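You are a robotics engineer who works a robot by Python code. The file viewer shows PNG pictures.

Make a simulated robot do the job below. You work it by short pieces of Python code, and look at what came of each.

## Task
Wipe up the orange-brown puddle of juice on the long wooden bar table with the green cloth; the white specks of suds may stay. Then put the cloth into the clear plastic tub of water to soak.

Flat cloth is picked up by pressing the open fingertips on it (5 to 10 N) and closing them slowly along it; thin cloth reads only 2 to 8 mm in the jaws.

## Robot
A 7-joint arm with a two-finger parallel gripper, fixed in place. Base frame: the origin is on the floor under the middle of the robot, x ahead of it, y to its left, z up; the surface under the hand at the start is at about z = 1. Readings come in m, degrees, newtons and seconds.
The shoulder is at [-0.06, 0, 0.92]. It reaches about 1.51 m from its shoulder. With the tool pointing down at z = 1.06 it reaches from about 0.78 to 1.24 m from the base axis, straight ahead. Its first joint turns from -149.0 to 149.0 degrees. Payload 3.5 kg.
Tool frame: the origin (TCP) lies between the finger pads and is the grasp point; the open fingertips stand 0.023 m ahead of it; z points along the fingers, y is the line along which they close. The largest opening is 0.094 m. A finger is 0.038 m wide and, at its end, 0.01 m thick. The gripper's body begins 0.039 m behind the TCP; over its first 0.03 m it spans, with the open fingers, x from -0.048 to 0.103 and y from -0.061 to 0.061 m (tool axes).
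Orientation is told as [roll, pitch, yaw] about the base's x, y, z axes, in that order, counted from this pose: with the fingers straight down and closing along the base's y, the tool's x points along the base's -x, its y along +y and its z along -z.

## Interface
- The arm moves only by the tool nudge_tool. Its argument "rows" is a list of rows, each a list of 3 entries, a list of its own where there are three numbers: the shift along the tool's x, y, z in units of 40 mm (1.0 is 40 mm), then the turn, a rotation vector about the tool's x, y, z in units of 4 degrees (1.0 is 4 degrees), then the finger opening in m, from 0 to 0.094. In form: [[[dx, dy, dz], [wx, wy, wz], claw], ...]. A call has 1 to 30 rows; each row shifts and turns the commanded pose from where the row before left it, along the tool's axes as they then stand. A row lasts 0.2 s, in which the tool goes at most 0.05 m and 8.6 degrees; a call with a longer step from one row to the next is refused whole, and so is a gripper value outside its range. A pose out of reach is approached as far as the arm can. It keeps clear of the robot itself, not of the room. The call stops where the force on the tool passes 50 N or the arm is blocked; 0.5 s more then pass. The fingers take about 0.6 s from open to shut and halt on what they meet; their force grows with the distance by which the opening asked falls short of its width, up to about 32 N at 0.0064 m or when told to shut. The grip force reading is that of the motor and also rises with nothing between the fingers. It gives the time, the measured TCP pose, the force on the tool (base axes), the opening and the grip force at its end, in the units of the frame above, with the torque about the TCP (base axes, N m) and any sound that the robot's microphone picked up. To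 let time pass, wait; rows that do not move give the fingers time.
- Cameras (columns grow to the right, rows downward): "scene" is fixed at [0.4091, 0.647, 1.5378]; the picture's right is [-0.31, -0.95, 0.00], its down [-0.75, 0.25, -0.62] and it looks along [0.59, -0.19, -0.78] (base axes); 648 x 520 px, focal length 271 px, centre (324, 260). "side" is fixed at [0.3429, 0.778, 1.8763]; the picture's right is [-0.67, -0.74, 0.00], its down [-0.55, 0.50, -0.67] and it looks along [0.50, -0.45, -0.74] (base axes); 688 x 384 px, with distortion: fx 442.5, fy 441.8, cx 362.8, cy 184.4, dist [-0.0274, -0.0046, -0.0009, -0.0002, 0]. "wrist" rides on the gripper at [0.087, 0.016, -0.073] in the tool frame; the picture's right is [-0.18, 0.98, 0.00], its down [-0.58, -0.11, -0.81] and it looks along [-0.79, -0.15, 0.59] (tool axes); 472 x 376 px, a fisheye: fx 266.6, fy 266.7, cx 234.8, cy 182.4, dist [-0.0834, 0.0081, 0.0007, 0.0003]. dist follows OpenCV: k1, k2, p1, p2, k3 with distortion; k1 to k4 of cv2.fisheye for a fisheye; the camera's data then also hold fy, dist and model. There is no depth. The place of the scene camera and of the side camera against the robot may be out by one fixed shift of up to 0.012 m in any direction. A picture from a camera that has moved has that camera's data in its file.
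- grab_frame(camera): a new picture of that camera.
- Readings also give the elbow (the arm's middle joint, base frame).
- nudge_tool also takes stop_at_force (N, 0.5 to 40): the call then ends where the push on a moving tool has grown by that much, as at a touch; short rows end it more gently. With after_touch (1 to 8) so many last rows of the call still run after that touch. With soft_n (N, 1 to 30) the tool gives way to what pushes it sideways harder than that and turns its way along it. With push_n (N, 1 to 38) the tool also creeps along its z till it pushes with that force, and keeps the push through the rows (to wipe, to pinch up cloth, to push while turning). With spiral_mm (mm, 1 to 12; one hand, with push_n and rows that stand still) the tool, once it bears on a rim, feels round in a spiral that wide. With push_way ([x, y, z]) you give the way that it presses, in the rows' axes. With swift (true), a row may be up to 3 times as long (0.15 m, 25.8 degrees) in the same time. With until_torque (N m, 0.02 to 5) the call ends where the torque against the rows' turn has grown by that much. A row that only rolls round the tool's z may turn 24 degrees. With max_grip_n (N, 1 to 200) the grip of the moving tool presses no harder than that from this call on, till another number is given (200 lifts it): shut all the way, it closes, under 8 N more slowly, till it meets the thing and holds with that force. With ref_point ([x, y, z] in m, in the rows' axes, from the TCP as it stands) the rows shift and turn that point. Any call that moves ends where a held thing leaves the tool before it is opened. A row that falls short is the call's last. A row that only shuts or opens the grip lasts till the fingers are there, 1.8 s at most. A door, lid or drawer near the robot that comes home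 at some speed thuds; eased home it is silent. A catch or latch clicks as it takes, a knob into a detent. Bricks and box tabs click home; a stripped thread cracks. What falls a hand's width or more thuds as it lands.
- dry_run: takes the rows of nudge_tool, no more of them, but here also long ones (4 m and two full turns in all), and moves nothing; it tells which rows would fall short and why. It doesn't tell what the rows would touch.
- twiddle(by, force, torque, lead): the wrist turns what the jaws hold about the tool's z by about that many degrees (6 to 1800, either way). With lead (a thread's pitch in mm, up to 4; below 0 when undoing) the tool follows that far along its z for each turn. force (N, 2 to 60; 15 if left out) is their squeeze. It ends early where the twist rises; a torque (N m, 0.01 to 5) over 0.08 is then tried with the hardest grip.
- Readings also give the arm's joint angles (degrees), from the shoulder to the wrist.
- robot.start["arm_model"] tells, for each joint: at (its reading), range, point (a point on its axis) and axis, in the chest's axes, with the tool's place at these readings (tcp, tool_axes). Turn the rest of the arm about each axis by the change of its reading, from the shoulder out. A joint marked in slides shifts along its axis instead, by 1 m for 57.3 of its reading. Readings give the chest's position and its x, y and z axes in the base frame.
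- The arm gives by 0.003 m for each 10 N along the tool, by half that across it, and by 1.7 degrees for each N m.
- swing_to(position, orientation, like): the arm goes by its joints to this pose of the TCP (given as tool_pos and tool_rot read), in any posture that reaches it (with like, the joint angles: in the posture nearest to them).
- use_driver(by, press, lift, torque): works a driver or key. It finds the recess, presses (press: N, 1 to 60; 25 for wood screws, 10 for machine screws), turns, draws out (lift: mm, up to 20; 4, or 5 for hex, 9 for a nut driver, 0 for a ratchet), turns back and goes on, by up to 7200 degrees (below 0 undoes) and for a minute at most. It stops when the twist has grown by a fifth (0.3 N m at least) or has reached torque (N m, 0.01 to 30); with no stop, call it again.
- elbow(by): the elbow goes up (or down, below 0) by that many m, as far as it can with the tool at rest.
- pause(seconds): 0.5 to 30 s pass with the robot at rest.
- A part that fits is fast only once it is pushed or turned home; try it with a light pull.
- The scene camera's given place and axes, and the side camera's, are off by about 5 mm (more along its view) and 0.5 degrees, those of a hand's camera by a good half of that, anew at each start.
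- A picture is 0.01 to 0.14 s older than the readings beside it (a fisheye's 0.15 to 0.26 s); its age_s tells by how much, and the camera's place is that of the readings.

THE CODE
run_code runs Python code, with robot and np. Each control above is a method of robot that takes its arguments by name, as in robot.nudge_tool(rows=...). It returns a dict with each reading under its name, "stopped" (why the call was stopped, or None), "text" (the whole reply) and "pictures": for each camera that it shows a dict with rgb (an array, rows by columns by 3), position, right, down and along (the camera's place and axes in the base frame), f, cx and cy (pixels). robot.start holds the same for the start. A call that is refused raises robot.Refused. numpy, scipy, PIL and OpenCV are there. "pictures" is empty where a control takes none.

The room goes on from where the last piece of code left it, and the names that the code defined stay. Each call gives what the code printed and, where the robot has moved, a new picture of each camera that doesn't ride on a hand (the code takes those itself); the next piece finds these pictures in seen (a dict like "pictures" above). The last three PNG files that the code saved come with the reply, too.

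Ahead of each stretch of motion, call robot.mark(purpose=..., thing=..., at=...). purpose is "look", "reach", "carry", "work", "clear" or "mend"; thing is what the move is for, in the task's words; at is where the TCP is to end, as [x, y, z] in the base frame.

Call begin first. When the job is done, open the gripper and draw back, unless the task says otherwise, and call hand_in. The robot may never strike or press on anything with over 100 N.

Request:
begin()

```text
The code runs in /workdir/runs/start0.
clock: 0.0
tool_pos: [0.8649, 0.4696, 1.0718]
tool_rot: [-0.1, 0.0, 0.0]
force: [-0.2, -0.7, 0.6]
torque: [0.02, 0.02, -0.04]
finger_gap: 0.0938
finger_force: 0.1
joint angles: [-26.9, 107.4, 13.8, 17.5, 0.0, -107.4, 26.9]
elbow: [0.7782, 0.4263, 1.2145]
chest position: [-0.0594, 0.0006, 0.92]
chest axes: [[1.0, 0.0, 0.0001], [0.0, 1.0, -0.001], [-0.0001, 0.001, 1.0]]
at 0 s; pictures: scene, side
```

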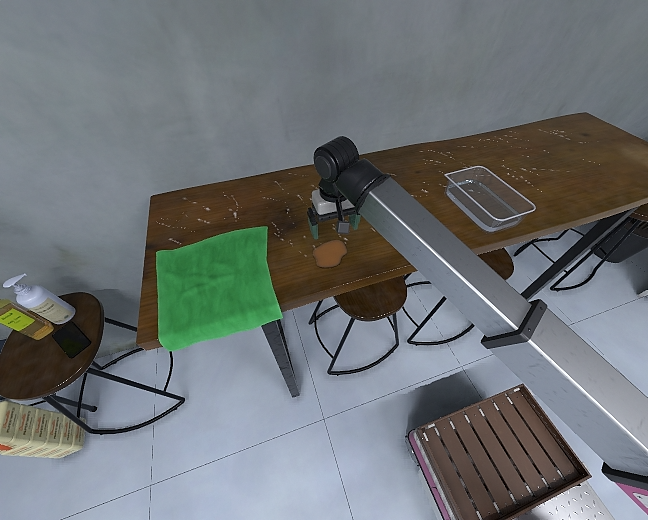

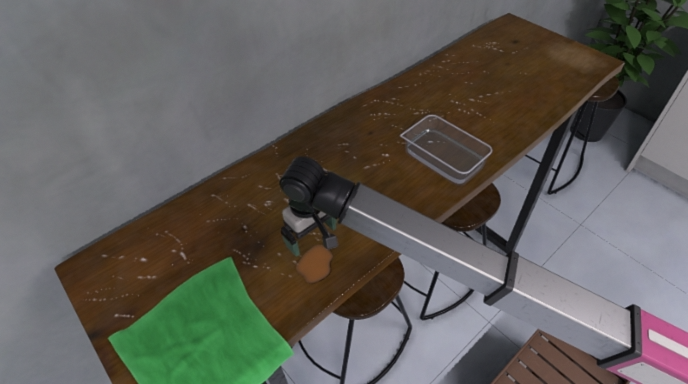

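```python
import cv2, json
from PIL import Image
s=robot.start
for k,v in s.items():
    if k!='pictures': print(k,v)
for k,p in s['pictures'].items():
    print(k,{a:b for a,b in p.items() if a!='rgb'})
w=robot.grab_frame(camera='wrist')
p=w['pictures']['wrist']
print({a:b for a,b in p.items() if a!='rgb'})
Image.fromarray(p['rgb']).resize((944,752),Image.LANCZOS).save('w.png')
Image.fromarray(s['pictures']['scene']['rgb']).crop((120,90,648,380)).resize((1584,870),Image.LANCZOS).save('sc.png')
Image.fromarray(s['pictures']['side']['rgb']).resize((1376,768),Image.LANCZOS).save('si.png')
```

```text
stopped None
text clock: 0.0
tool_pos: [0.8649, 0.4696, 1.0718]
tool_rot: [-0.1, 0.0, 0.0]
force: [-0.2, -0.7, 0.6]
torque: [0.02, 0.02, -0.04]
finger_gap: 0.0938
finger_force: 0.1
joint angles: [-26.9, 107.4, 13.8, 17.5, 0.0, -107.4, 26.9]
elbow: [0.7782, 0.4263, 1.2145]
chest position: [-0.0594, 0.0006, 0.92]
chest axes: [[1.0, 0.0, 0.0001], [0.0, 1.0, -0.001], [-0.0001, 0.001, 1.0]]
clock 0.0
tool_pos [0.8649, 0.4696, 1.0718]
tool_rot [-0.1, 0.0, 0.0]
force [-0.2, -0.7, 0.6]
torque [0.02, 0.02, -0.04]
finger_gap 0.0938
finger_force 0.1
joint angles [-26.9, 107.4, 13.8, 17.5, 0.0, -107.4, 26.9]
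elbow [0.7782, 0.4263, 1.2145]
chest position [-0.0594, 0.0006, 0.92]
chest axes [[1.0, 0.0, 0.0001], [0.0, 1.0, -0.001], [-0.0001, 0.001, 1.0]]
arm_model {'at': [-26.88, 107.38, 13.81, 17.47, 0.0, -107.38, 26.88], 'range': [[-147.0, 147.0], [38.0, 138.0], [0.0, 23.0], [0.0, 23.0], [-164.0, 164.0], [-115.0, 115.0], [-172.0, 172.0]], 'point': [[0.0001, -0.0008, -0.1291], [0.0001, -0.0009, 0.0009], [0.5628, 0.2841, 0.1986], [0.8394, 0.4242, 0.2957], [0.8394, 0.4242, 0.2957], [0.9245, 0.4673, 0.3256], [0.9245, 0.4674, 0.2606]], 'axis': [[-0.0001, 0.001, -1.0], [0.4521, -0.892, -0.0009], [0.8513, 0.4312, 0.299], [0.8513, 0.4312, 0.299], [0.8513, 0.4312, 0.299], [0.4521, -0.892, -0.0008], [0.0, 0.0009, -1.0]], 'slides': [False, False, True, True, False, False, False], 'tcp': [0.9245, 0.4675, 0.1536], 'tool_axes': [[-1.0, 0.0, 0.0], [0.0, 1.0, 0.0009], [0.0, 0.0009, -1.0]]}
scene {'position': array([0.4091, 0.647 , 1.5378]), 'right': array([-0.3139, -0.9494,  0.    ]), 'down': array([-0.7452,  0.2464, -0.6196]), 'along': array([ 0.5883, -0.1945, -0.7849]), 'f': 271.3, 'cx': 324.0, 'cy': 260.0, 'age_s': 0.073}
wrist {'position': array([0.7759, 0.4855, 1.1452]), 'right': array([ 1.847e-01,  9.828e-01, -7.000e-04]), 'down': array([ 0.5814, -0.1087,  0.8063]), 'along': array([ 0.7924, -0.1495, -0.5915]), 'f': 266.6, 'cx': 234.8, 'cy': 182.4, 'fy': 266.7, 'dist': array([-0.0834,  0.0081,  0.0007,  0.0003]), 'model': 'fisheye', 'age_s': 0.202}
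side {'position': array([0.3429, 0.778 , 1.8763]), 'right': array([-0.6719, -0.7406,  0.    ]), 'down': array([-0.5492,  0.4983, -0.6708]), 'along': array([ 0.4968, -0.4508, -0.7416]), 'f': 442.5, 'cx': 362.8, 'cy': 184.4, 'fy': 441.8, 'dist': array([-0.0274, -0.0046, -0.0009, -0.0002,  0.    ]), 'model': 'radial', 'age_s': 0.099}
{'position': array([0.7759, 0.4855, 1.1452]), 'right': array([ 1.847e-01,  9.828e-01, -7.000e-04]), 'down': array([ 0.5814, -0.1087,  0.8063]), 'along': array([ 0.7924, -0.1495, -0.5915]), 'f': 266.6, 'cx': 234.8, 'cy': 182.4, 'fy': 266.7, 'dist': array([-0.0834,  0.0081,  0.0007,  0.0003]), 'model': 'fisheye', 'age_s': 0.202}
at 0 s; pictures: w.png, sc.png, si.png
```

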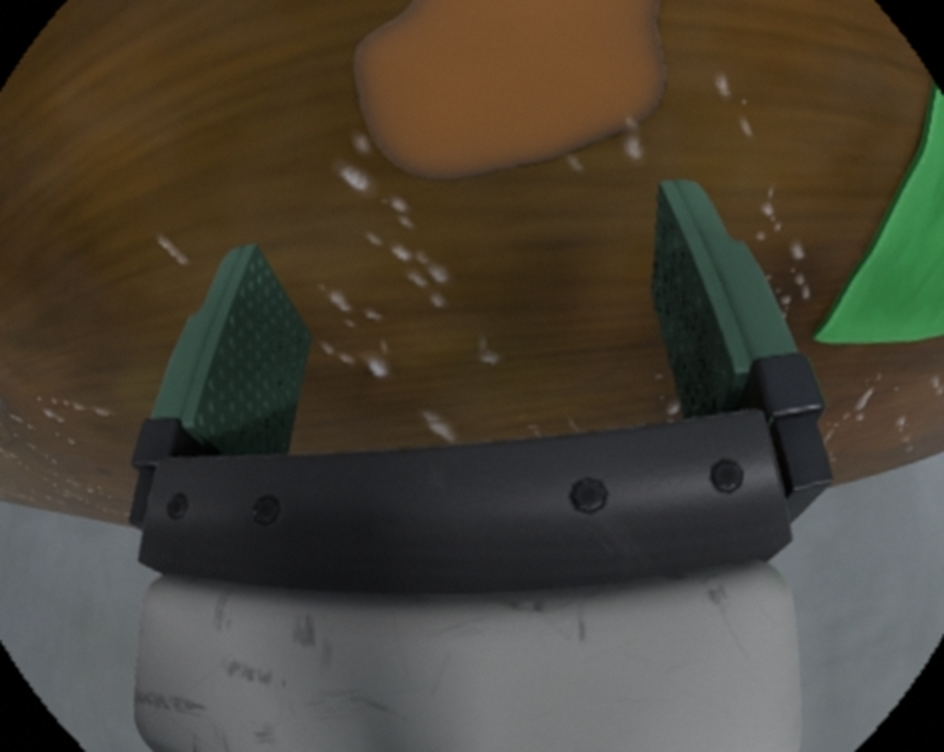

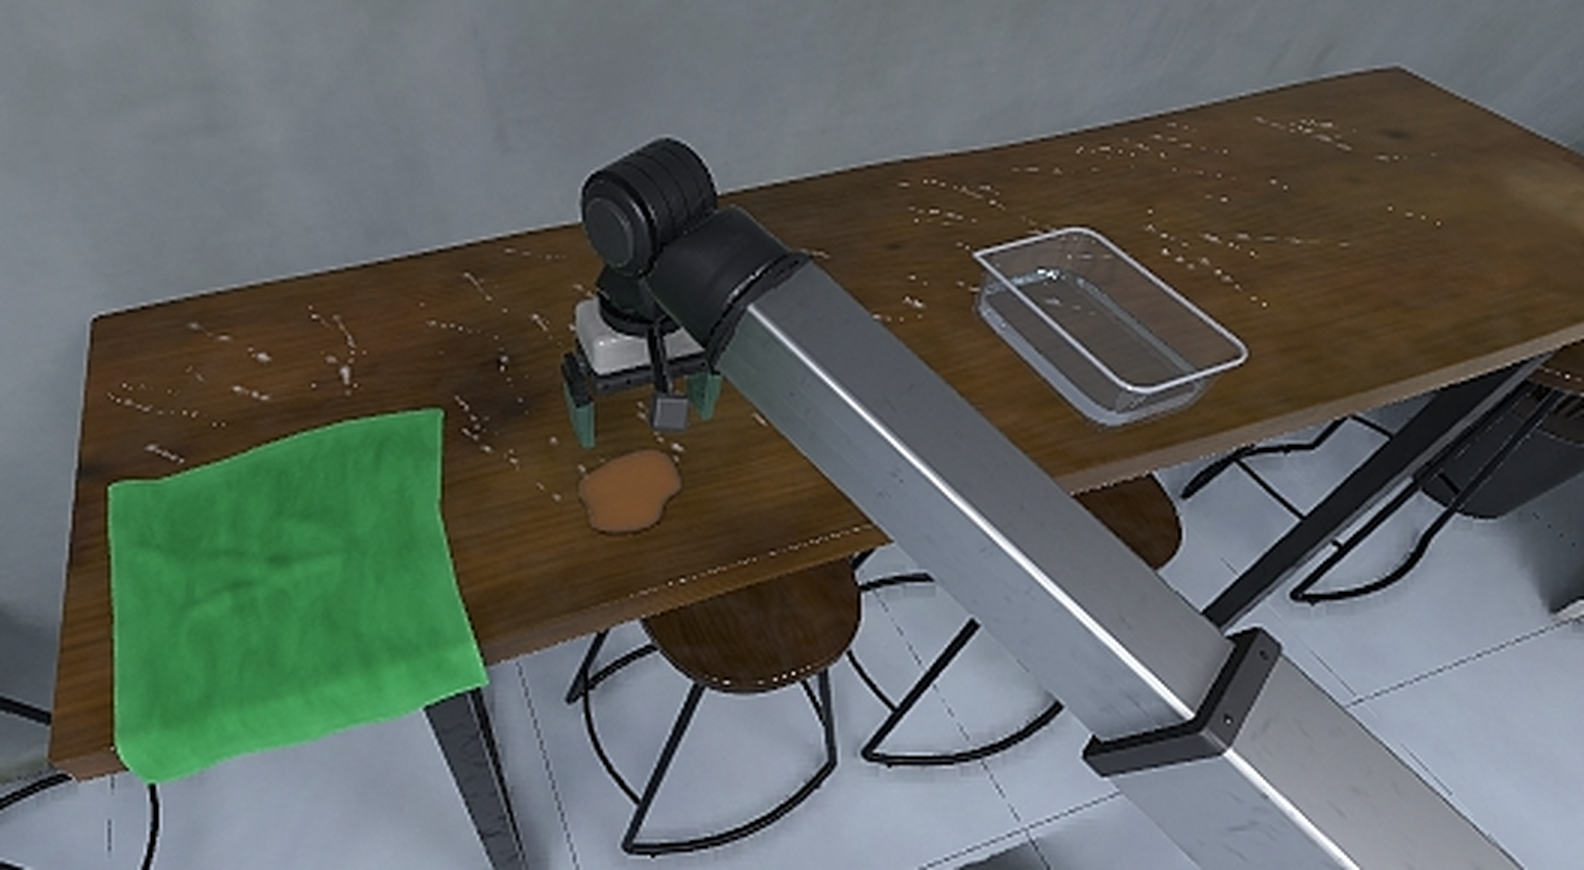

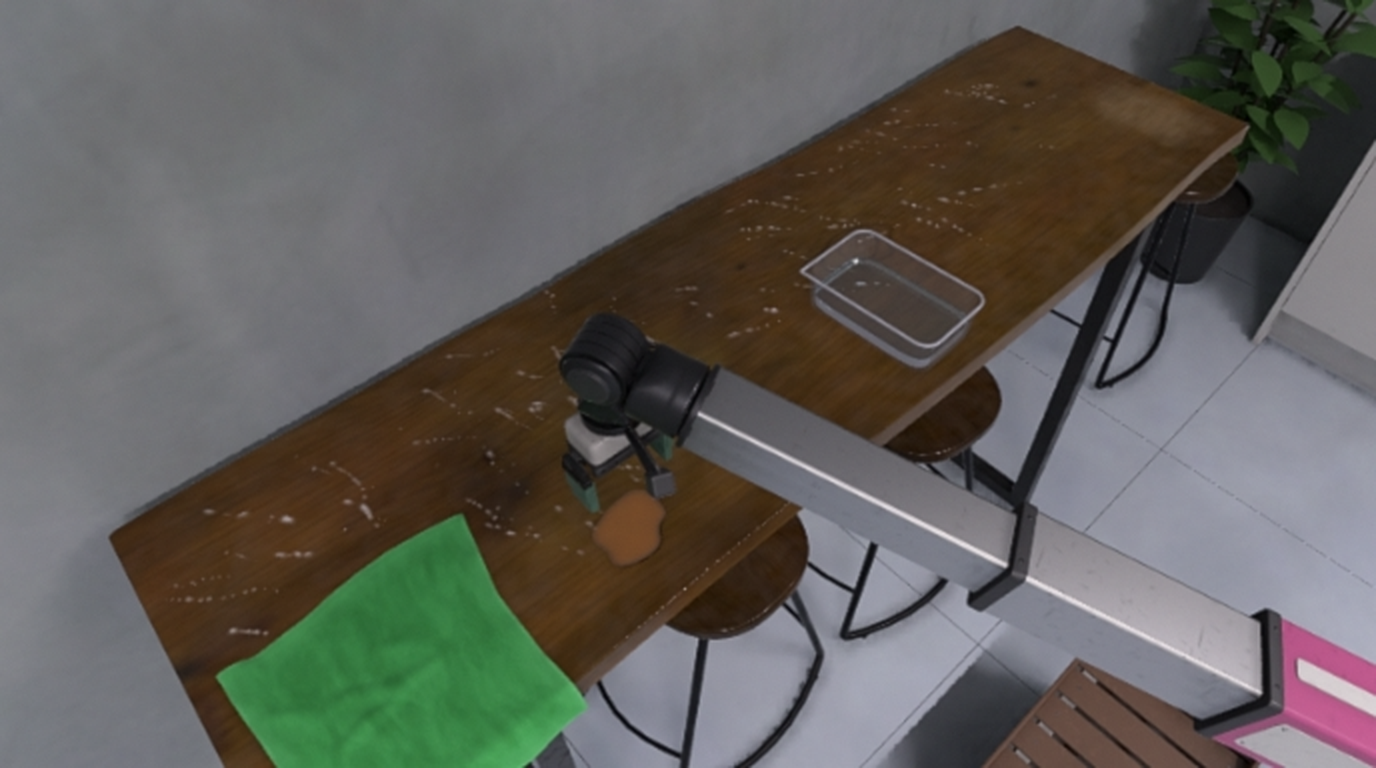

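```python
P0=dict(s['pictures']); P0['wrist']=p
def ray(c,u,v):
    fy=c.get('fy',c['f'])
    K=np.array([[c['f'],0,c['cx']],[0,fy,c['cy']],[0,0,1.]])
    pt=np.array([[[u,v]]],float)
    if c.get('model')=='fisheye': x,y=cv2.fisheye.undistortPoints(pt,K,np.array(c['dist'],float))[0,0]
    elif c.get('dist') is not None: x,y=cv2.undistortPoints(pt,K,np.array(c['dist'],float))[0,0]
    else: x,y=(u-c['cx'])/c['f'],(v-c['cy'])/fy
    d=x*np.array(c['right'])+y*np.array(c['down'])+np.array(c['along'])
    return np.array(c['position']),d/np.linalg.norm(d)
def onz(c,u,v,z):
    o,d=ray(c,u,v); return o+d*(z-o[2])/d[2]
def tri(*obs):
    A=np.zeros((3,3));b=np.zeros(3);R=[]
    for c,u,v in obs:
        o,d=ray(c,u,v);M=np.eye(3)-np.outer(d,d);A+=M;b+=M@o;R.append((o,M))
    x=np.linalg.solve(A,b); return x.round(4),[round(float(np.linalg.norm(M@(x-o))),4) for o,M in R]
def proj(c,X):
    X=np.atleast_2d(np.array(X,float))-np.array(c['position'])
    Xc=np.stack([X@c['right'],X@c['down'],X@c['along']],1)
    fy=c.get('fy',c['f'])
    K=np.array([[c['f'],0,c['cx']],[0,fy,c['cy']],[0,0,1.]])
    if c.get('model')=='fisheye': return cv2.fisheye.projectPoints(Xc[None],np.zeros(3),np.zeros(3),K,np.array(c['dist'],float))[0][0]
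    d=np.array(c['dist'],float) if c.get('dist') is not None else np.zeros(5)
    return cv2.projectPoints(Xc,np.zeros(3),np.zeros(3),K,d)[0][:,0]
sc,si,wr=P0['scene'],P0['side'],P0['wrist']
def S(u,v): return (sc,120+(u+.5)/3-.5,90+(v+.5)/3-.5)
def I(u,v): return (si,(u+.5)/2-.5,(v+.5)/2-.5)
def W(u,v): return (wr,(u+.5)/2-.5,(v+.5)/2-.5)
print('cloth far right',tri(S(441,410),I(462,516)),tri(S(441,410),I(462,516),W(816,339)))
print('cloth far left',tri(S(109,486),I(217,677)))
print('cloth near right',tri(S(487,684),I(586,706)))
print('table far left',tri(S(92,319),I(110,538)))
print('table far right',tri(S(1396,67),I(1019,27)))
print('puddle',tri(S(630,491),I(630,527)))
print('speck',tri(S(263,357),I(287,519)),tri(S(346,374),I(366,513)),tri(S(503,359),I(489,455)))
print('tub',tri(S(975,256),I(802,271)),tri(S(1085,229),I(866,231)),tri(S(1247,355),I(984,300)),tri(S(1138,390),I(925,347)))
def ortho(c,z,x0=0.55,x1=1.35,y0=-0.5,y1=1.1,res=0.001):
    xs=np.arange(x1,x0,-res);ys=np.arange(y1,y0,-res)
    X,Y=np.meshgrid(xs,ys,indexing='ij')
    uv=proj(c,np.stack([X.ravel(),Y.ravel(),np.full(X.size,z)],1)).reshape(*X.shape,2).astype(np.float32)
    im=cv2.remap(c['rgb'],uv[...,0],uv[...,1],cv2.INTER_CUBIC)
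    return im
def grid(im,x0=0.55,x1=1.35,y0=-0.5,y1=1.1,res=0.001,st=0.1):
    im=im.copy()
    for x in np.arange(np.ceil(x0/st)*st,x1,st):
        r=int(round((x1-x)/res));cv2.line(im,(0,r),(im.shape[1],r),(255,255,0),1);cv2.putText(im,'%.2f'%x,(2,r-2),0,0.45,(255,255,255))
    for y in np.arange(np.ceil(y0/st)*st,y1,st):
        r=int(round((y1-y)/res));cv2.line(im,(r,0),(r,im.shape[0]),(255,255,0),1);cv2.putText(im,'%.2f'%y,(r+2,12),0,0.45,(255,255,255))
    return im
Image.fromarray(grid(ortho(sc,1.0))).save('o1.png')
Image.fromarray(grid(ortho(si,1.0))).save('o2.png')
```

```text
cloth far right (array([0.9488, 0.6308, 1.0251]), [0.0017, 0.0017]) (array([0.9694, 0.6273, 1.0041]), [0.0024, 0.0056, 0.0043])
cloth far left (array([0.9621, 0.9155, 1.0084]), [0.0037, 0.0037])
cloth near right (array([0.693 , 0.651 , 0.9909]), [0.0018, 0.0018])
table far left (array([1.2115, 0.9457, 1.0041]), [0.0036, 0.0036])
table far right (array([ 1.2309, -0.8375,  1.005 ]), [0.0053, 0.0053])
puddle (array([0.8092, 0.5001, 1.0247]), [0.0, 0.0])
speck (array([1.0949, 0.7814, 1.0066]), [0.002, 0.002]) (array([1.0374, 0.7079, 1.0118]), [0.0033, 0.0033]) (array([1.0075, 0.5605, 1.0172]), [0.0008, 0.0008])
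tub (array([0.9521, 0.0895, 1.0663]), [0.0037, 0.0037]) (array([ 0.9456, -0.0312,  1.0751]), [0.0049, 0.0049]) (array([ 0.7515, -0.0525,  1.0643]), [0.0041, 0.0041]) (array([0.7428, 0.0787, 1.0714]), [0.0008, 0.0008])
at 0 s; pictures: o1.png, o2.png
```

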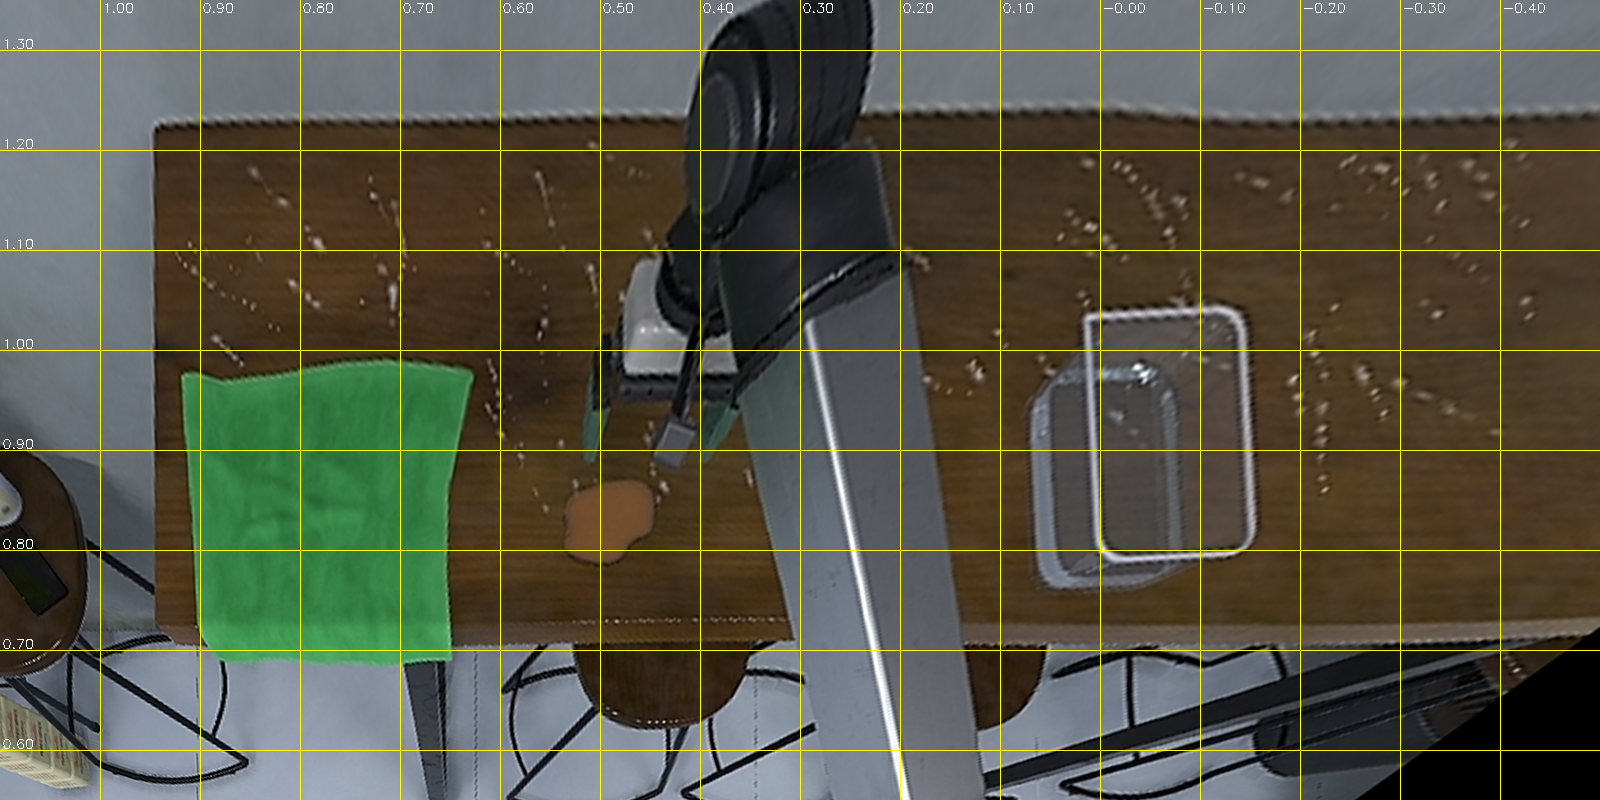

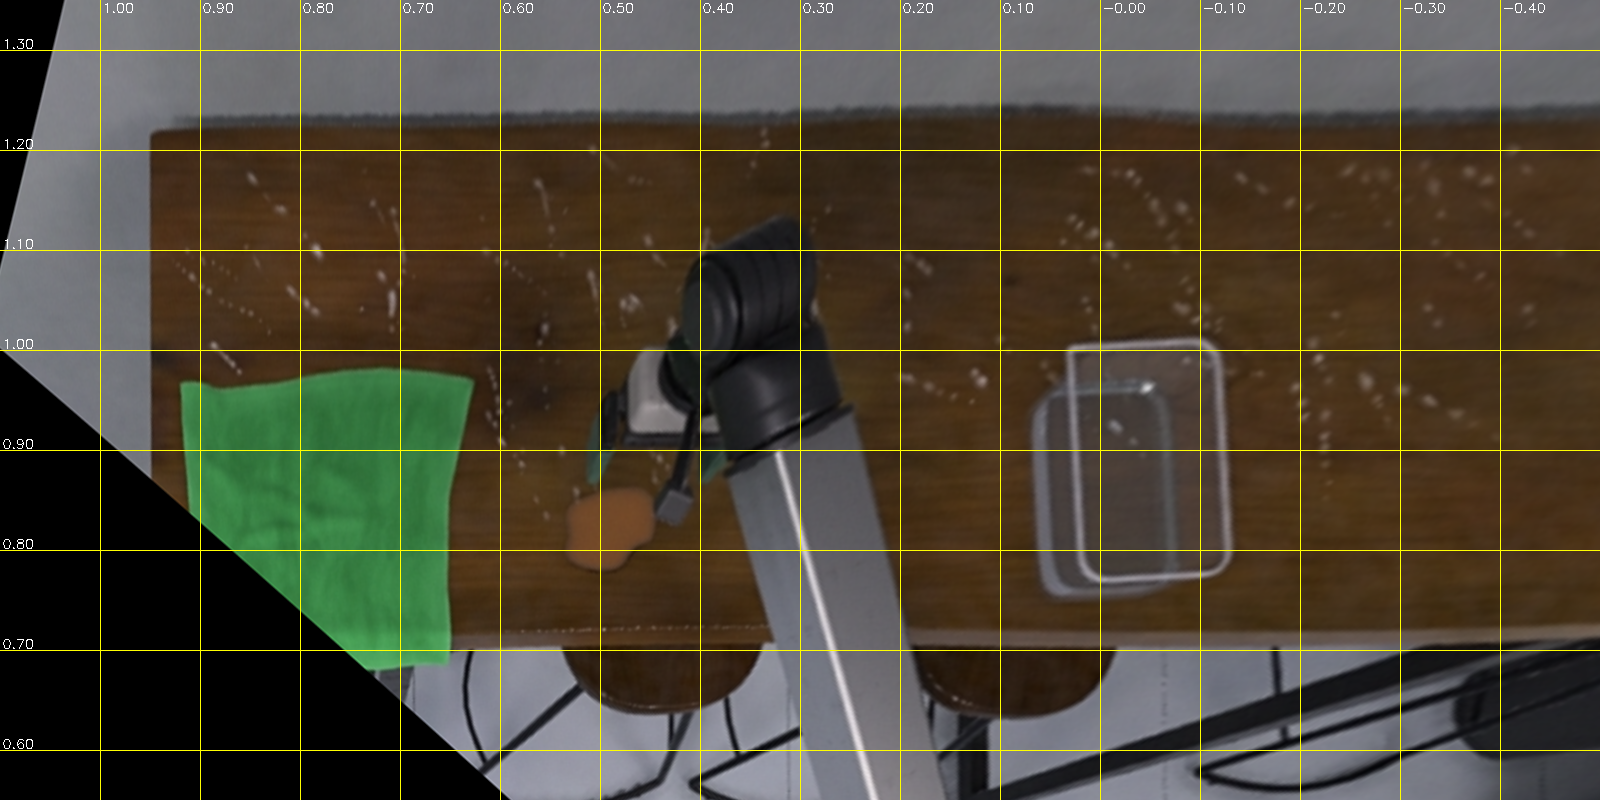

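```python
kw=dict(x0=0.72,x1=1.08,y0=0.32,y1=0.72,res=0.0007)
ims=[grid(ortho(c,1.0,**kw),st=0.05,**kw) for c in (sc,si,wr)]
Image.fromarray(np.hstack(ims)).save('o1.png')
kw=dict(x0=0.68,x1=1.04,y0=-0.14,y1=0.18,res=0.0006)
ims=[grid(ortho(c,1.068,**kw),st=0.05,**kw) for c in (sc,si)]
Image.fromarray(np.hstack(ims)).save('o2.png')
from scipy.spatial.transform import Rotation as Rot, Slerp
R0=np.diag([-1.,1,-1])
def Rof(rpy): return Rot.from_euler('xyz',rpy,degrees=True).as_matrix()@R0
def mkrows(p0,Rm0,poses):
    rows=[];pp=np.array(p0,float);Rp=Rm0
    for q,Rq,g in poses:
        q=np.array(q,float)
        d=Rp.T@(q-pp)/0.04; w=Rot.from_matrix(Rp.T@Rq).as_rotvec(degrees=True)/4
        rows.append([[float(a) for a in d],[float(a) for a in w],float(g)]);pp=q;Rp=Rq
    return rows
cur=s
for tgt,rpy in [([0.835,0.78,1.02],[0,0,0]),([0.85,0.015,1.33],[0,-12,0]),([0.85,0.015,1.07],[0,0,0]),([0.85,0.45,1.3],[0,-8,0])]:
    r=robot.dry_run(rows=mkrows(cur['tool_pos'],Rof(cur['tool_rot']),[(tgt,Rof(rpy),0.094)]))
    print(tgt,rpy,Rof(rpy)[:,2].round(2),r['text'])
```

```text
[0.835, 0.78, 1.02] [0, 0, 0] [ 0.  0. -1.] every row is in reach
[0.85, 0.015, 1.33] [0, -12, 0] [ 0.21  0.   -0.98] would fall short: row 1 (row 1: the arm would meet the robot's body; short by 0.245 m and 5.0 degrees; no clear posture reaches the last pose from here; it does with the tool turned by [10.0, -11.0, 2.0] degrees about the base axes)
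[0.85, 0.015, 1.07] [0, 0, 0] [ 0.  0. -1.] would fall short: row 1 (row 1: the arm would meet the robot's body; short by 0.103 m and 0.0 degrees; no clear posture reaches the last pose from here; it does with the tool turned by [11.0, -11.0, 0.0] degrees about the base axes)
[0.85, 0.45, 1.3] [0, -8, 0] [ 0.14  0.   -0.99] every row is in reach
at 0 s; pictures: scene, side, o1.png, o2.png
```

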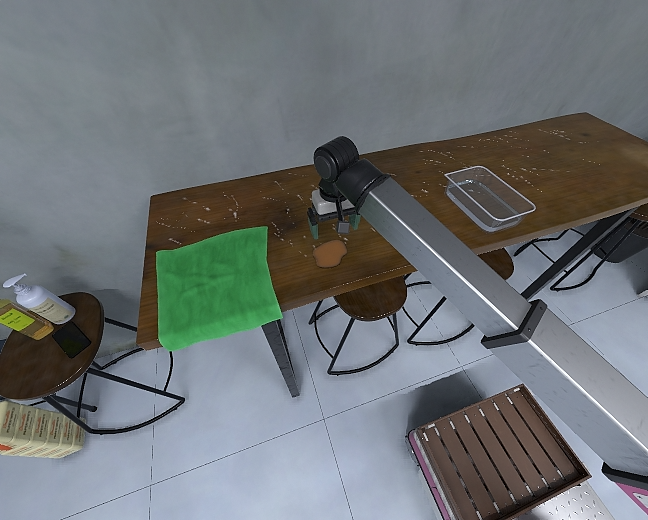

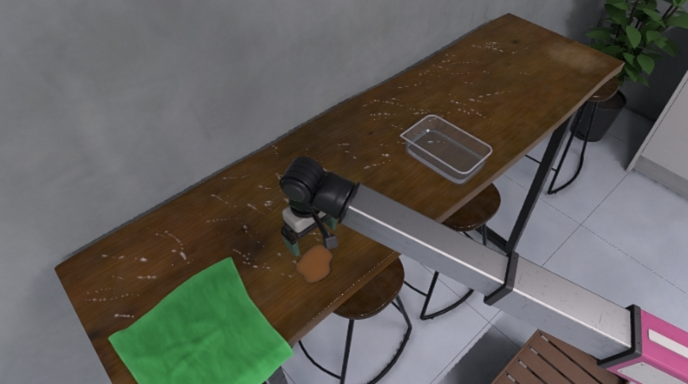

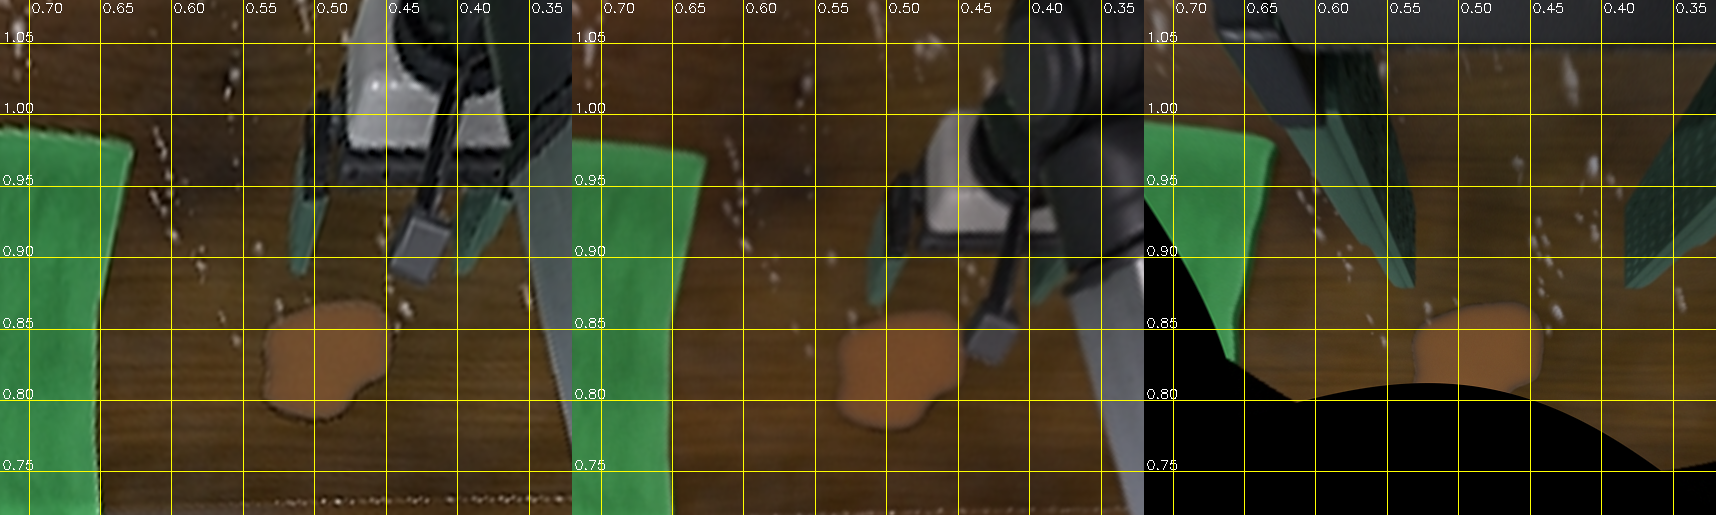

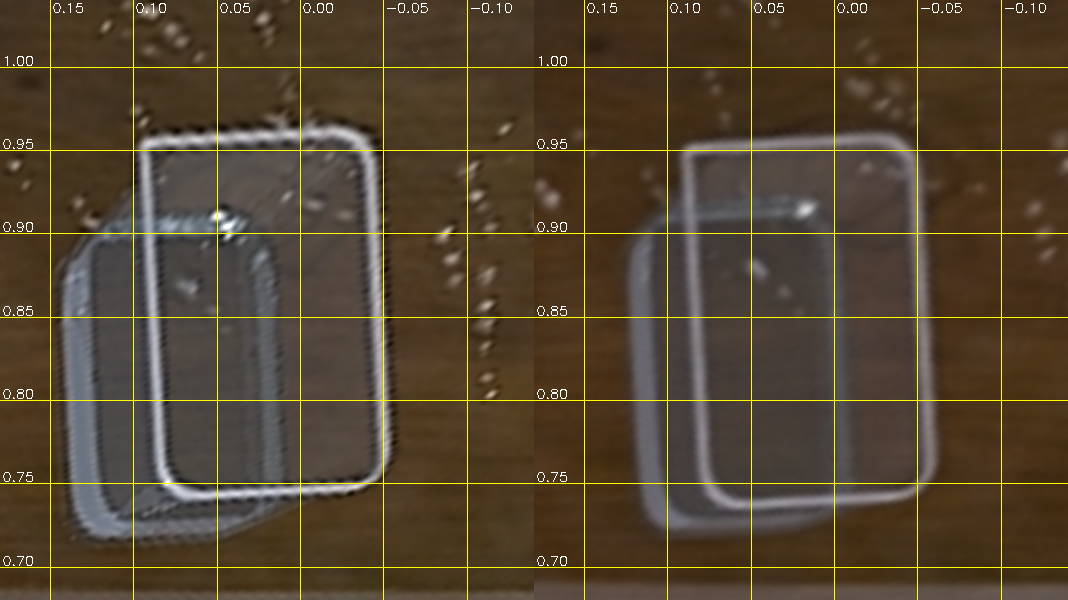

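```python
def Rty(tilt,yaw,az=0):
    # yaw about the tool axis, then lean the fingers outward (toward azimuth az)
    ax=np.array([np.sin(np.radians(az)),-np.cos(np.radians(az)),0])
    return Rot.from_rotvec(ax*tilt,degrees=True).as_matrix()@Rof([0,0,yaw])
for z in (1.07,1.2,1.33):
  for yaw in (-45,-25,0,25,45,90):
    out=[]
    for tilt in (0,10,20,30):
        r=robot.dry_run(rows=mkrows(cur['tool_pos'],Rof(cur['tool_rot']),[([0.85,0.02,z],Rty(tilt,yaw),0.094)]))
        t=r['text']; out.append('ok' if 'every row' in t else t[32:95]+('|other' if 'no clear posture' not in t else ''))
    print(z,yaw,out)
```

```text
1.07 -45 ['ok', 'ok', 'ok', 'ok']
1.07 -25 ['ok', 'ok', 'ok', 'ok']
1.07 0 ["the arm would meet the robot's body; short by 0.094 m and 0.0 d", 'ok', 'ok', 'ok']
1.07 25 ["the arm would meet the robot's body; short by 0.222 m and 12.0 ", 'ok', 'ok', 'ok']
1.07 45 ["the arm would meet the robot's body; short by 0.272 m and 27.0 |other", 'ok', 'ok', 'ok']
1.07 90 ["the arm would meet the robot's body; short by 0.321 m and 64.0 |other", 'ok', 'ok', 'ok']
1.2 -45 ['ok', 'ok', 'ok', 'ok']
1.2 -25 ['ok', 'ok', 'ok', 'ok']
1.2 0 ["the arm would meet the robot's body; short by 0.288 m and 0.0 d", 'ok', 'ok', 'ok']
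1.2 25 ["the arm would meet the robot's body; short by 0.353 m and 19.0 ", 'ok', 'ok', 'ok']
1.2 45 ["the arm would meet the robot's body; short by 0.365 m and 36.0 ", 'ok', 'ok', 'ok']
1.2 90 ["the arm would meet the robot's body; short by 0.385 m and 73.0 ", "the arm would meet the robot's body; short by 0.322 m and 63.0 |other", 'ok', 'ok']
1.33 -45 ['joint 6 at its end (1 is at the shoulder); short by 0.226 m and', 'ok', 'ok', 'ok']
1.33 -25 ['joint 6 at its end (1 is at the shoulder); short by 0.226 m and', 'ok', 'ok', 'ok']
1.33 0 ["the arm would meet the robot's body; short by 0.34 m and 0.0 de", "the arm would meet the robot's body; short by 0.298 m and 5.0 d", 'ok', 'ok']
1.33 25 ["the arm would meet the robot's body; short by 0.418 m and 20.0 ", "the arm would meet the robot's body; short by 0.354 m and 18.0 ", 'ok', 'ok']
1.33 45 ["the arm would meet the robot's body; short by 0.438 m and 38.0 ", "the arm would meet the robot's body; short by 0.382 m and 33.0 |other", 'ok', 'ok']
1.33 90 ["the arm would meet the robot's body; short by 0.45 m and 78.0 d", "the arm would meet the robot's body; short by 0.424 m and 74.0 |other", "the arm would meet the robot's body; short by 0.346 m and 61.0 |other", 'ok']
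at 0 s; pictures: scene, side
```

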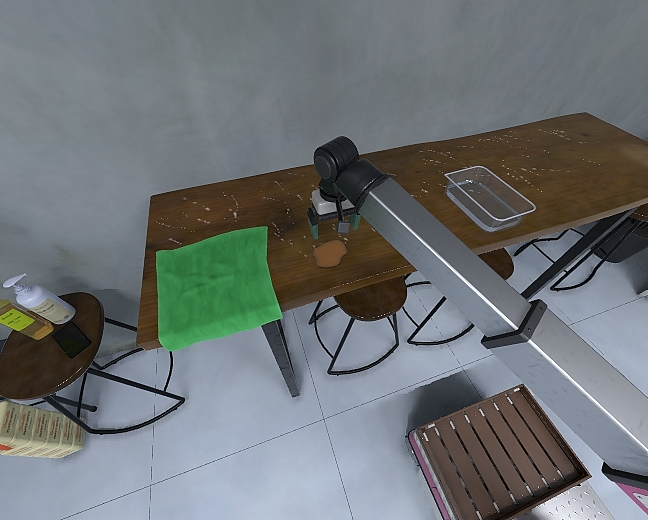

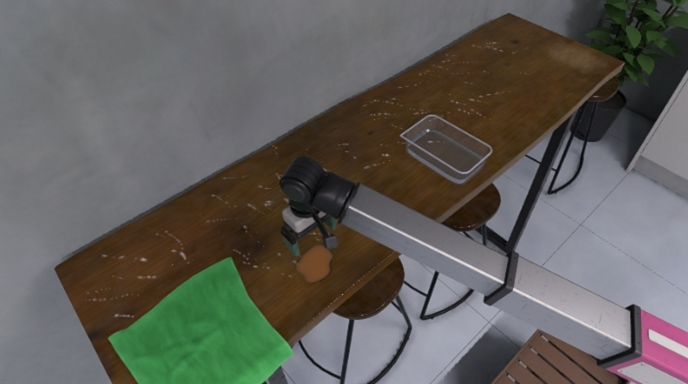

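```python
from scipy.interpolate import PchipInterpolator, CubicSpline
def bez(ctrl,n,ease=True):
    ctrl=np.array(ctrl,float); t=np.linspace(0,1,400)
    from math import comb
    k=len(ctrl)-1
    C=sum(comb(k,i)*((1-t)**(k-i)*t**i)[:,None]*ctrl[i] for i in range(k+1))
    L=np.r_[0,np.cumsum(np.linalg.norm(np.diff(C,axis=0),axis=1))]
    u=np.arange(1,n+1)/n
    if ease: u=0.5-0.5*np.cos(np.pi*u)
    return np.stack([np.interp(u*L[-1],L,C[:,j]) for j in range(3)],1),u
def plan(ctrl,R1,g,n,g0=None):
    p0=np.array(cur['tool_pos']);Ra=Rof(cur['tool_rot'])
    pts,u=bez([p0]+list(ctrl),n)
    sl=Slerp([0,1],Rot.from_matrix([Ra,R1]))
    gs=[g if g0 is None else g0+(g-g0)*a for a in u]
    return mkrows(p0,Ra,[(q,sl(min(a,1)).as_matrix(),gg) for q,a,gg in zip(pts,u,gs)])
def go(rows,**kw):
    global cur
    cur=robot.nudge_tool(rows=rows,**kw)
    print('\n'.join(l for l in cur['text'].split('\n') if not l.startswith(('chest','elbow'))),'\nstopped:',cur['stopped'])
    return cur
def snap(box=(120,90,648,380),k=3):
    global PW,PS,PI
    PW=robot.grab_frame(camera='wrist')['pictures']['wrist']
    PS=robot.grab_frame(camera='scene')['pictures']['scene']
    PI=robot.grab_frame(camera='side')['pictures']['side']
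    Image.fromarray(PW['rgb']).resize((944,752),Image.LANCZOS).save('w.png')
    Image.fromarray(PS['rgb']).crop(box).resize(((box[2]-box[0])*k,(box[3]-box[1])*k),Image.LANCZOS).save('sc.png')
robot.mark(purpose='reach',thing='green cloth',at=[0.835,0.78,1.027])
go(plan([[0.85,0.62,1.085],[0.835,0.78,1.10],[0.835,0.78,1.048]],Rof([0,0,0]),0.094,12))
snap((120,130,400,380),4)
```

```text
clock: 3.5
tool_pos: [0.8329, 0.7798, 1.0494]
tool_rot: [-0.1, 0.0, 0.0]
force: [0.1, -0.4, -0.7]
torque: [-0.01, -0.06, 0.01]
finger_gap: 0.0938
finger_force: 0.1
joint angles: [-41.0, 104.3, 17.9, 21.2, 0.0, -104.3, 41.0]
joints allow a turn about the tool's z of: [130.0, -210.0] 
stopped: None
at 4 s; pictures: scene, side, w.png, sc.png
```

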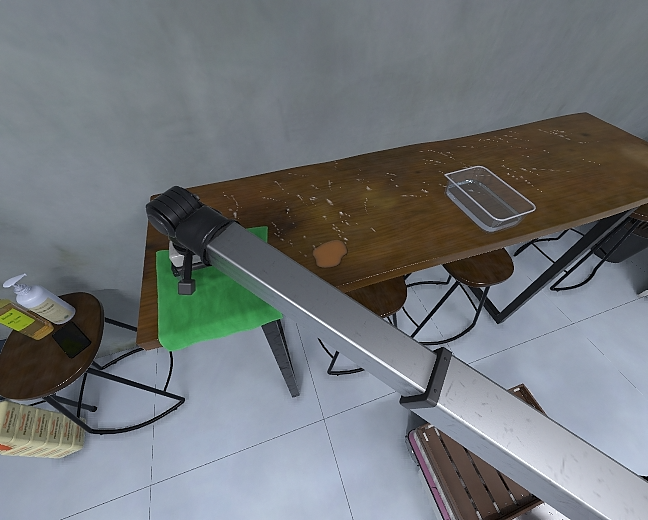

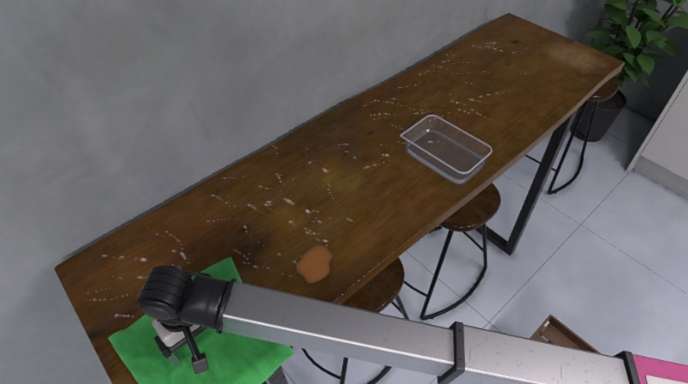

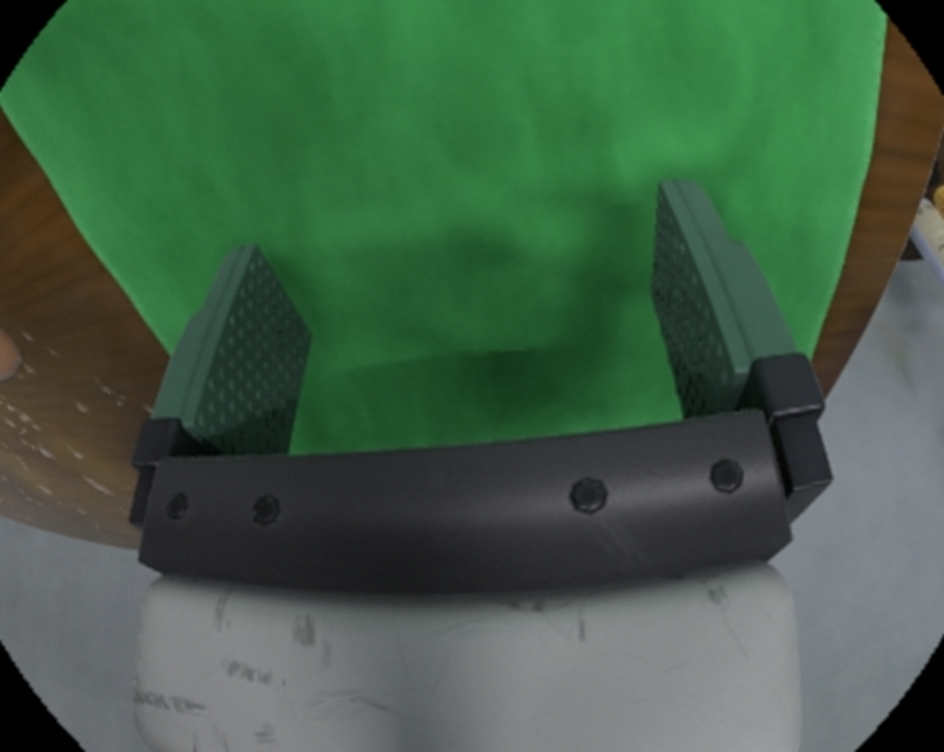

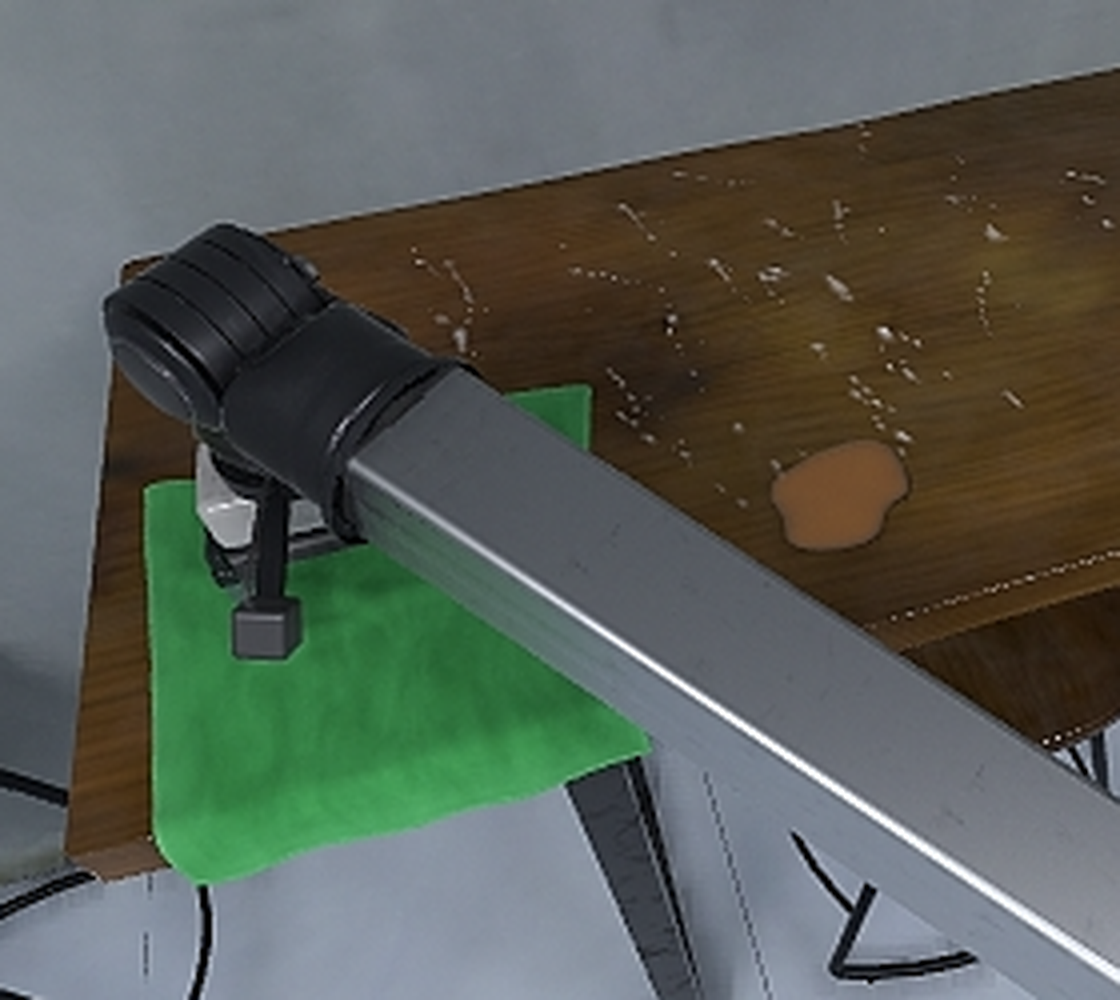

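```python
BASE=dict(scene=PS,side=PI)
robot.mark(purpose='reach',thing='green cloth',at=[0.833,0.78,1.025])
go([[[0,0,0.1],[0,0,0],0.094]]*4+[[[0,0,0.06],[0,0,0],0.094]]*10,stop_at_force=4)
```

```text
clock: 6.0
tool_pos: [0.8346, 0.779, 1.027]
tool_rot: [-0.1, 0.0, 0.0]
force: [0.2, -0.6, 0.6]
torque: [0.06, -0.02, -0.01]
finger_gap: 0.0938
finger_force: 0.0
joint angles: [-41.0, 103.3, 17.8, 21.1, 0.0, -103.3, 41.0]
joints allow a turn about the tool's z of: [130.0, -210.0]
stopped in row 10: the force on the tool changed by as much as was asked; the commanded pose now lies on the row's line, as far along as the tool got 
stopped: stopped in row 10: the force on the tool changed by as much as was asked; the commanded pose now lies on the row's line, as far along as the tool got
at 6 s; pictures: scene, side
```

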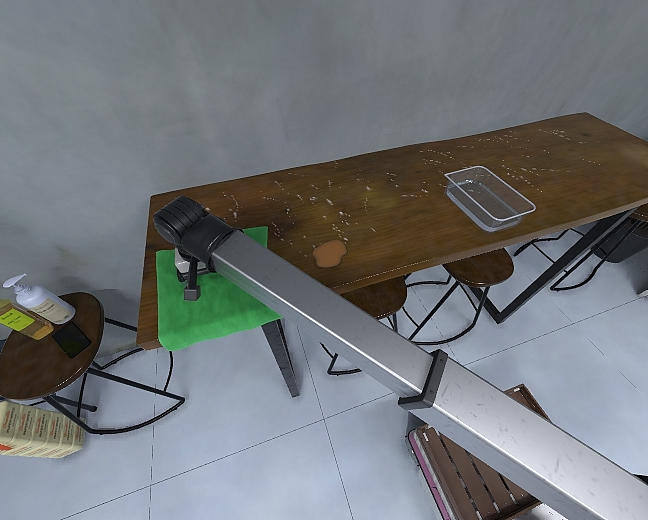

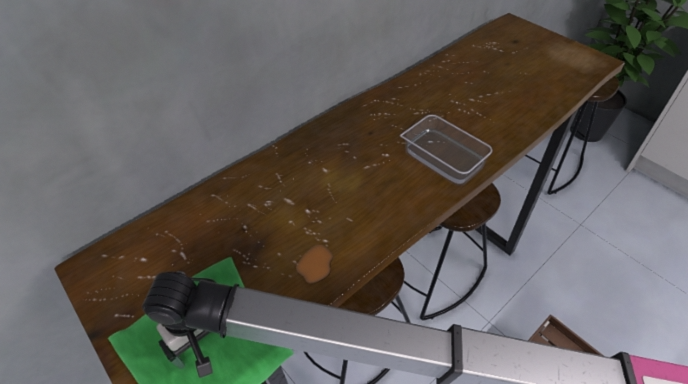

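```python
robot.mark(purpose='reach',thing='green cloth',at=[0.834,0.779,1.026])
Z=[0,0,0]
rows=[[Z,Z,0.094]]*4+[[Z,Z,float(g)] for g in (0.084,0.074,0.064,0.054,0.044,0.034,0.024,0.014,0.0)]+[[Z,Z,0.0]]
go(rows,push_n=7)
snap((120,130,400,380),4)
```

```text
clock: 15.6
tool_pos: [0.8341, 0.7779, 1.0247]
tool_rot: [-0.2, -0.1, 0.1]
force: [-0.2, 0.7, 5.3]
mean force: [-0.51, 0.12, 6.85]
torque: [0.02, 0.04, -0.03]
finger_gap: 0.0082
finger_force: 12.4
joint angles: [-41.0, 103.3, 17.8, 21.0, -0.2, -103.2, 40.9]
joints allow a turn about the tool's z of: [130.0, -210.0] 
stopped: None
at 16 s; pictures: scene, side, w.png, sc.png
```

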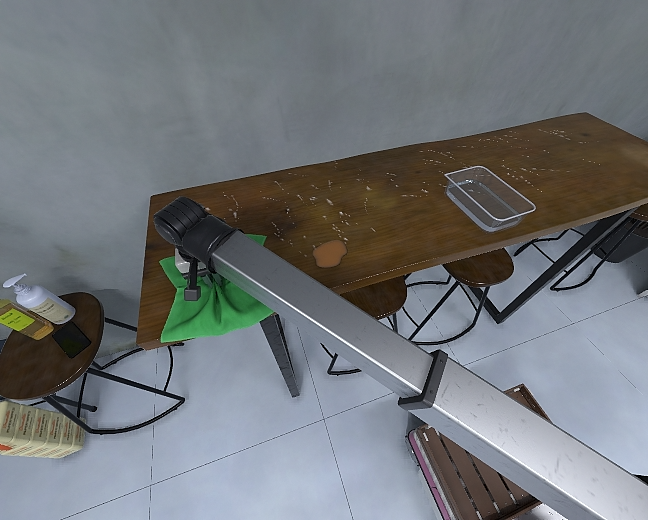

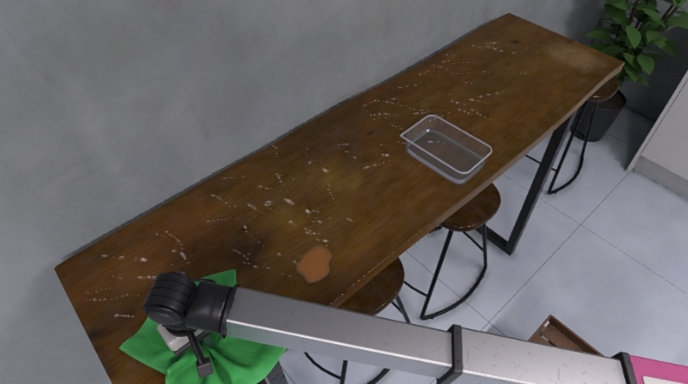

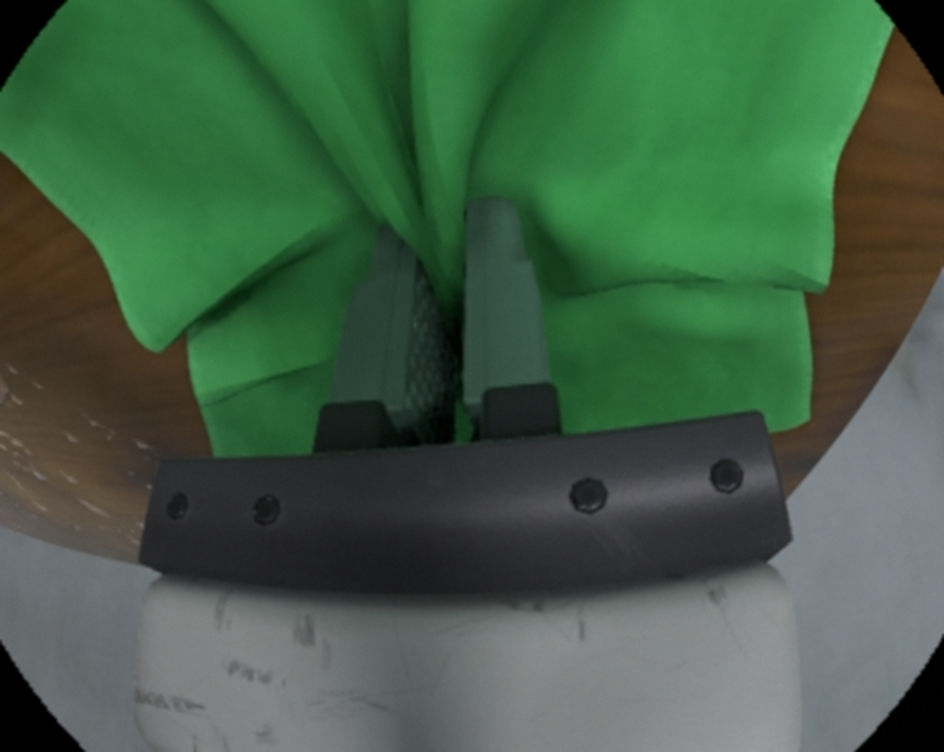

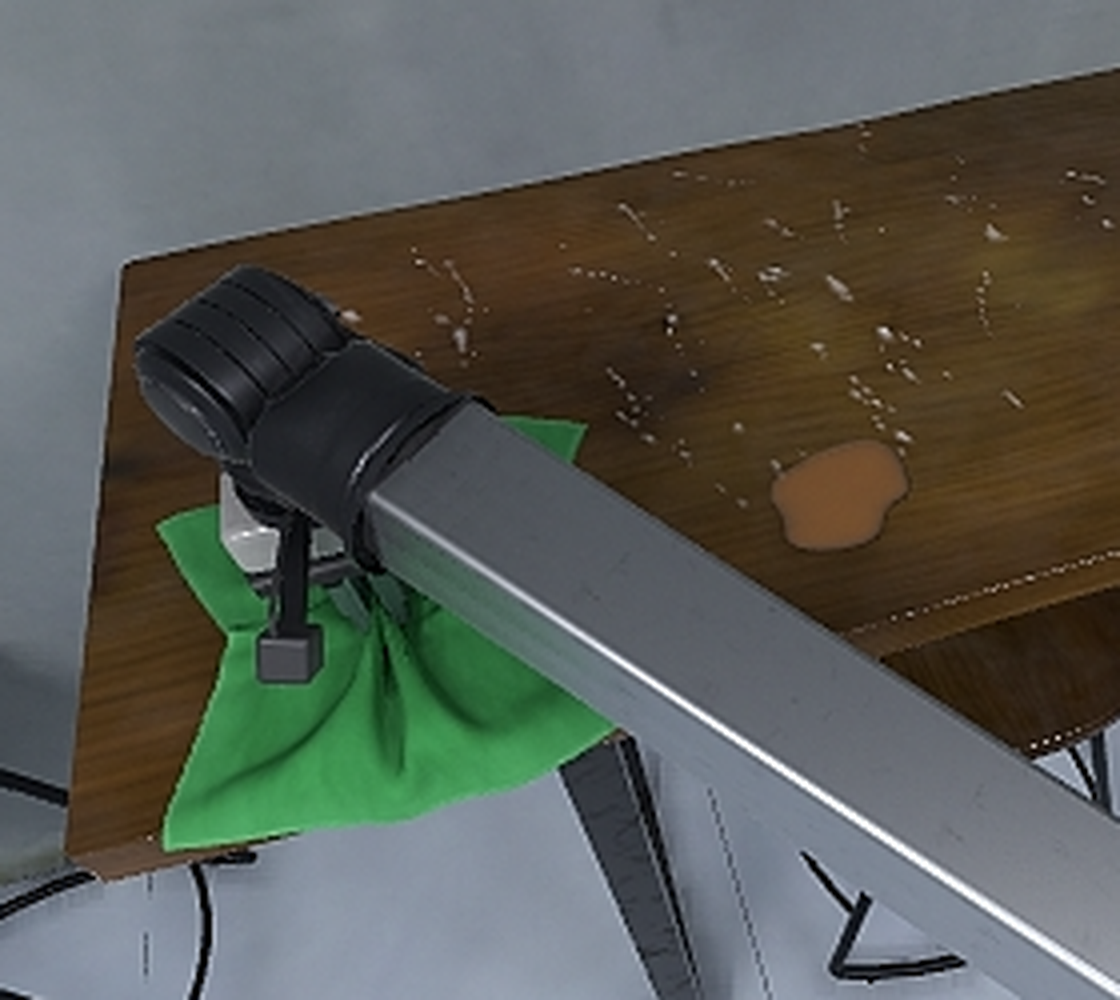

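```python
robot.mark(purpose='carry',thing='green cloth',at=[0.83,0.53,1.19])
rows=plan([[0.836,0.778,1.15],[0.84,0.68,1.23],[0.835,0.53,1.19]],Rof([0,0,0]),0.0,14)
print(robot.dry_run(rows=rows)['text'])
```

```text
every row is in reach
at 16 s; pictures: scene, side
```

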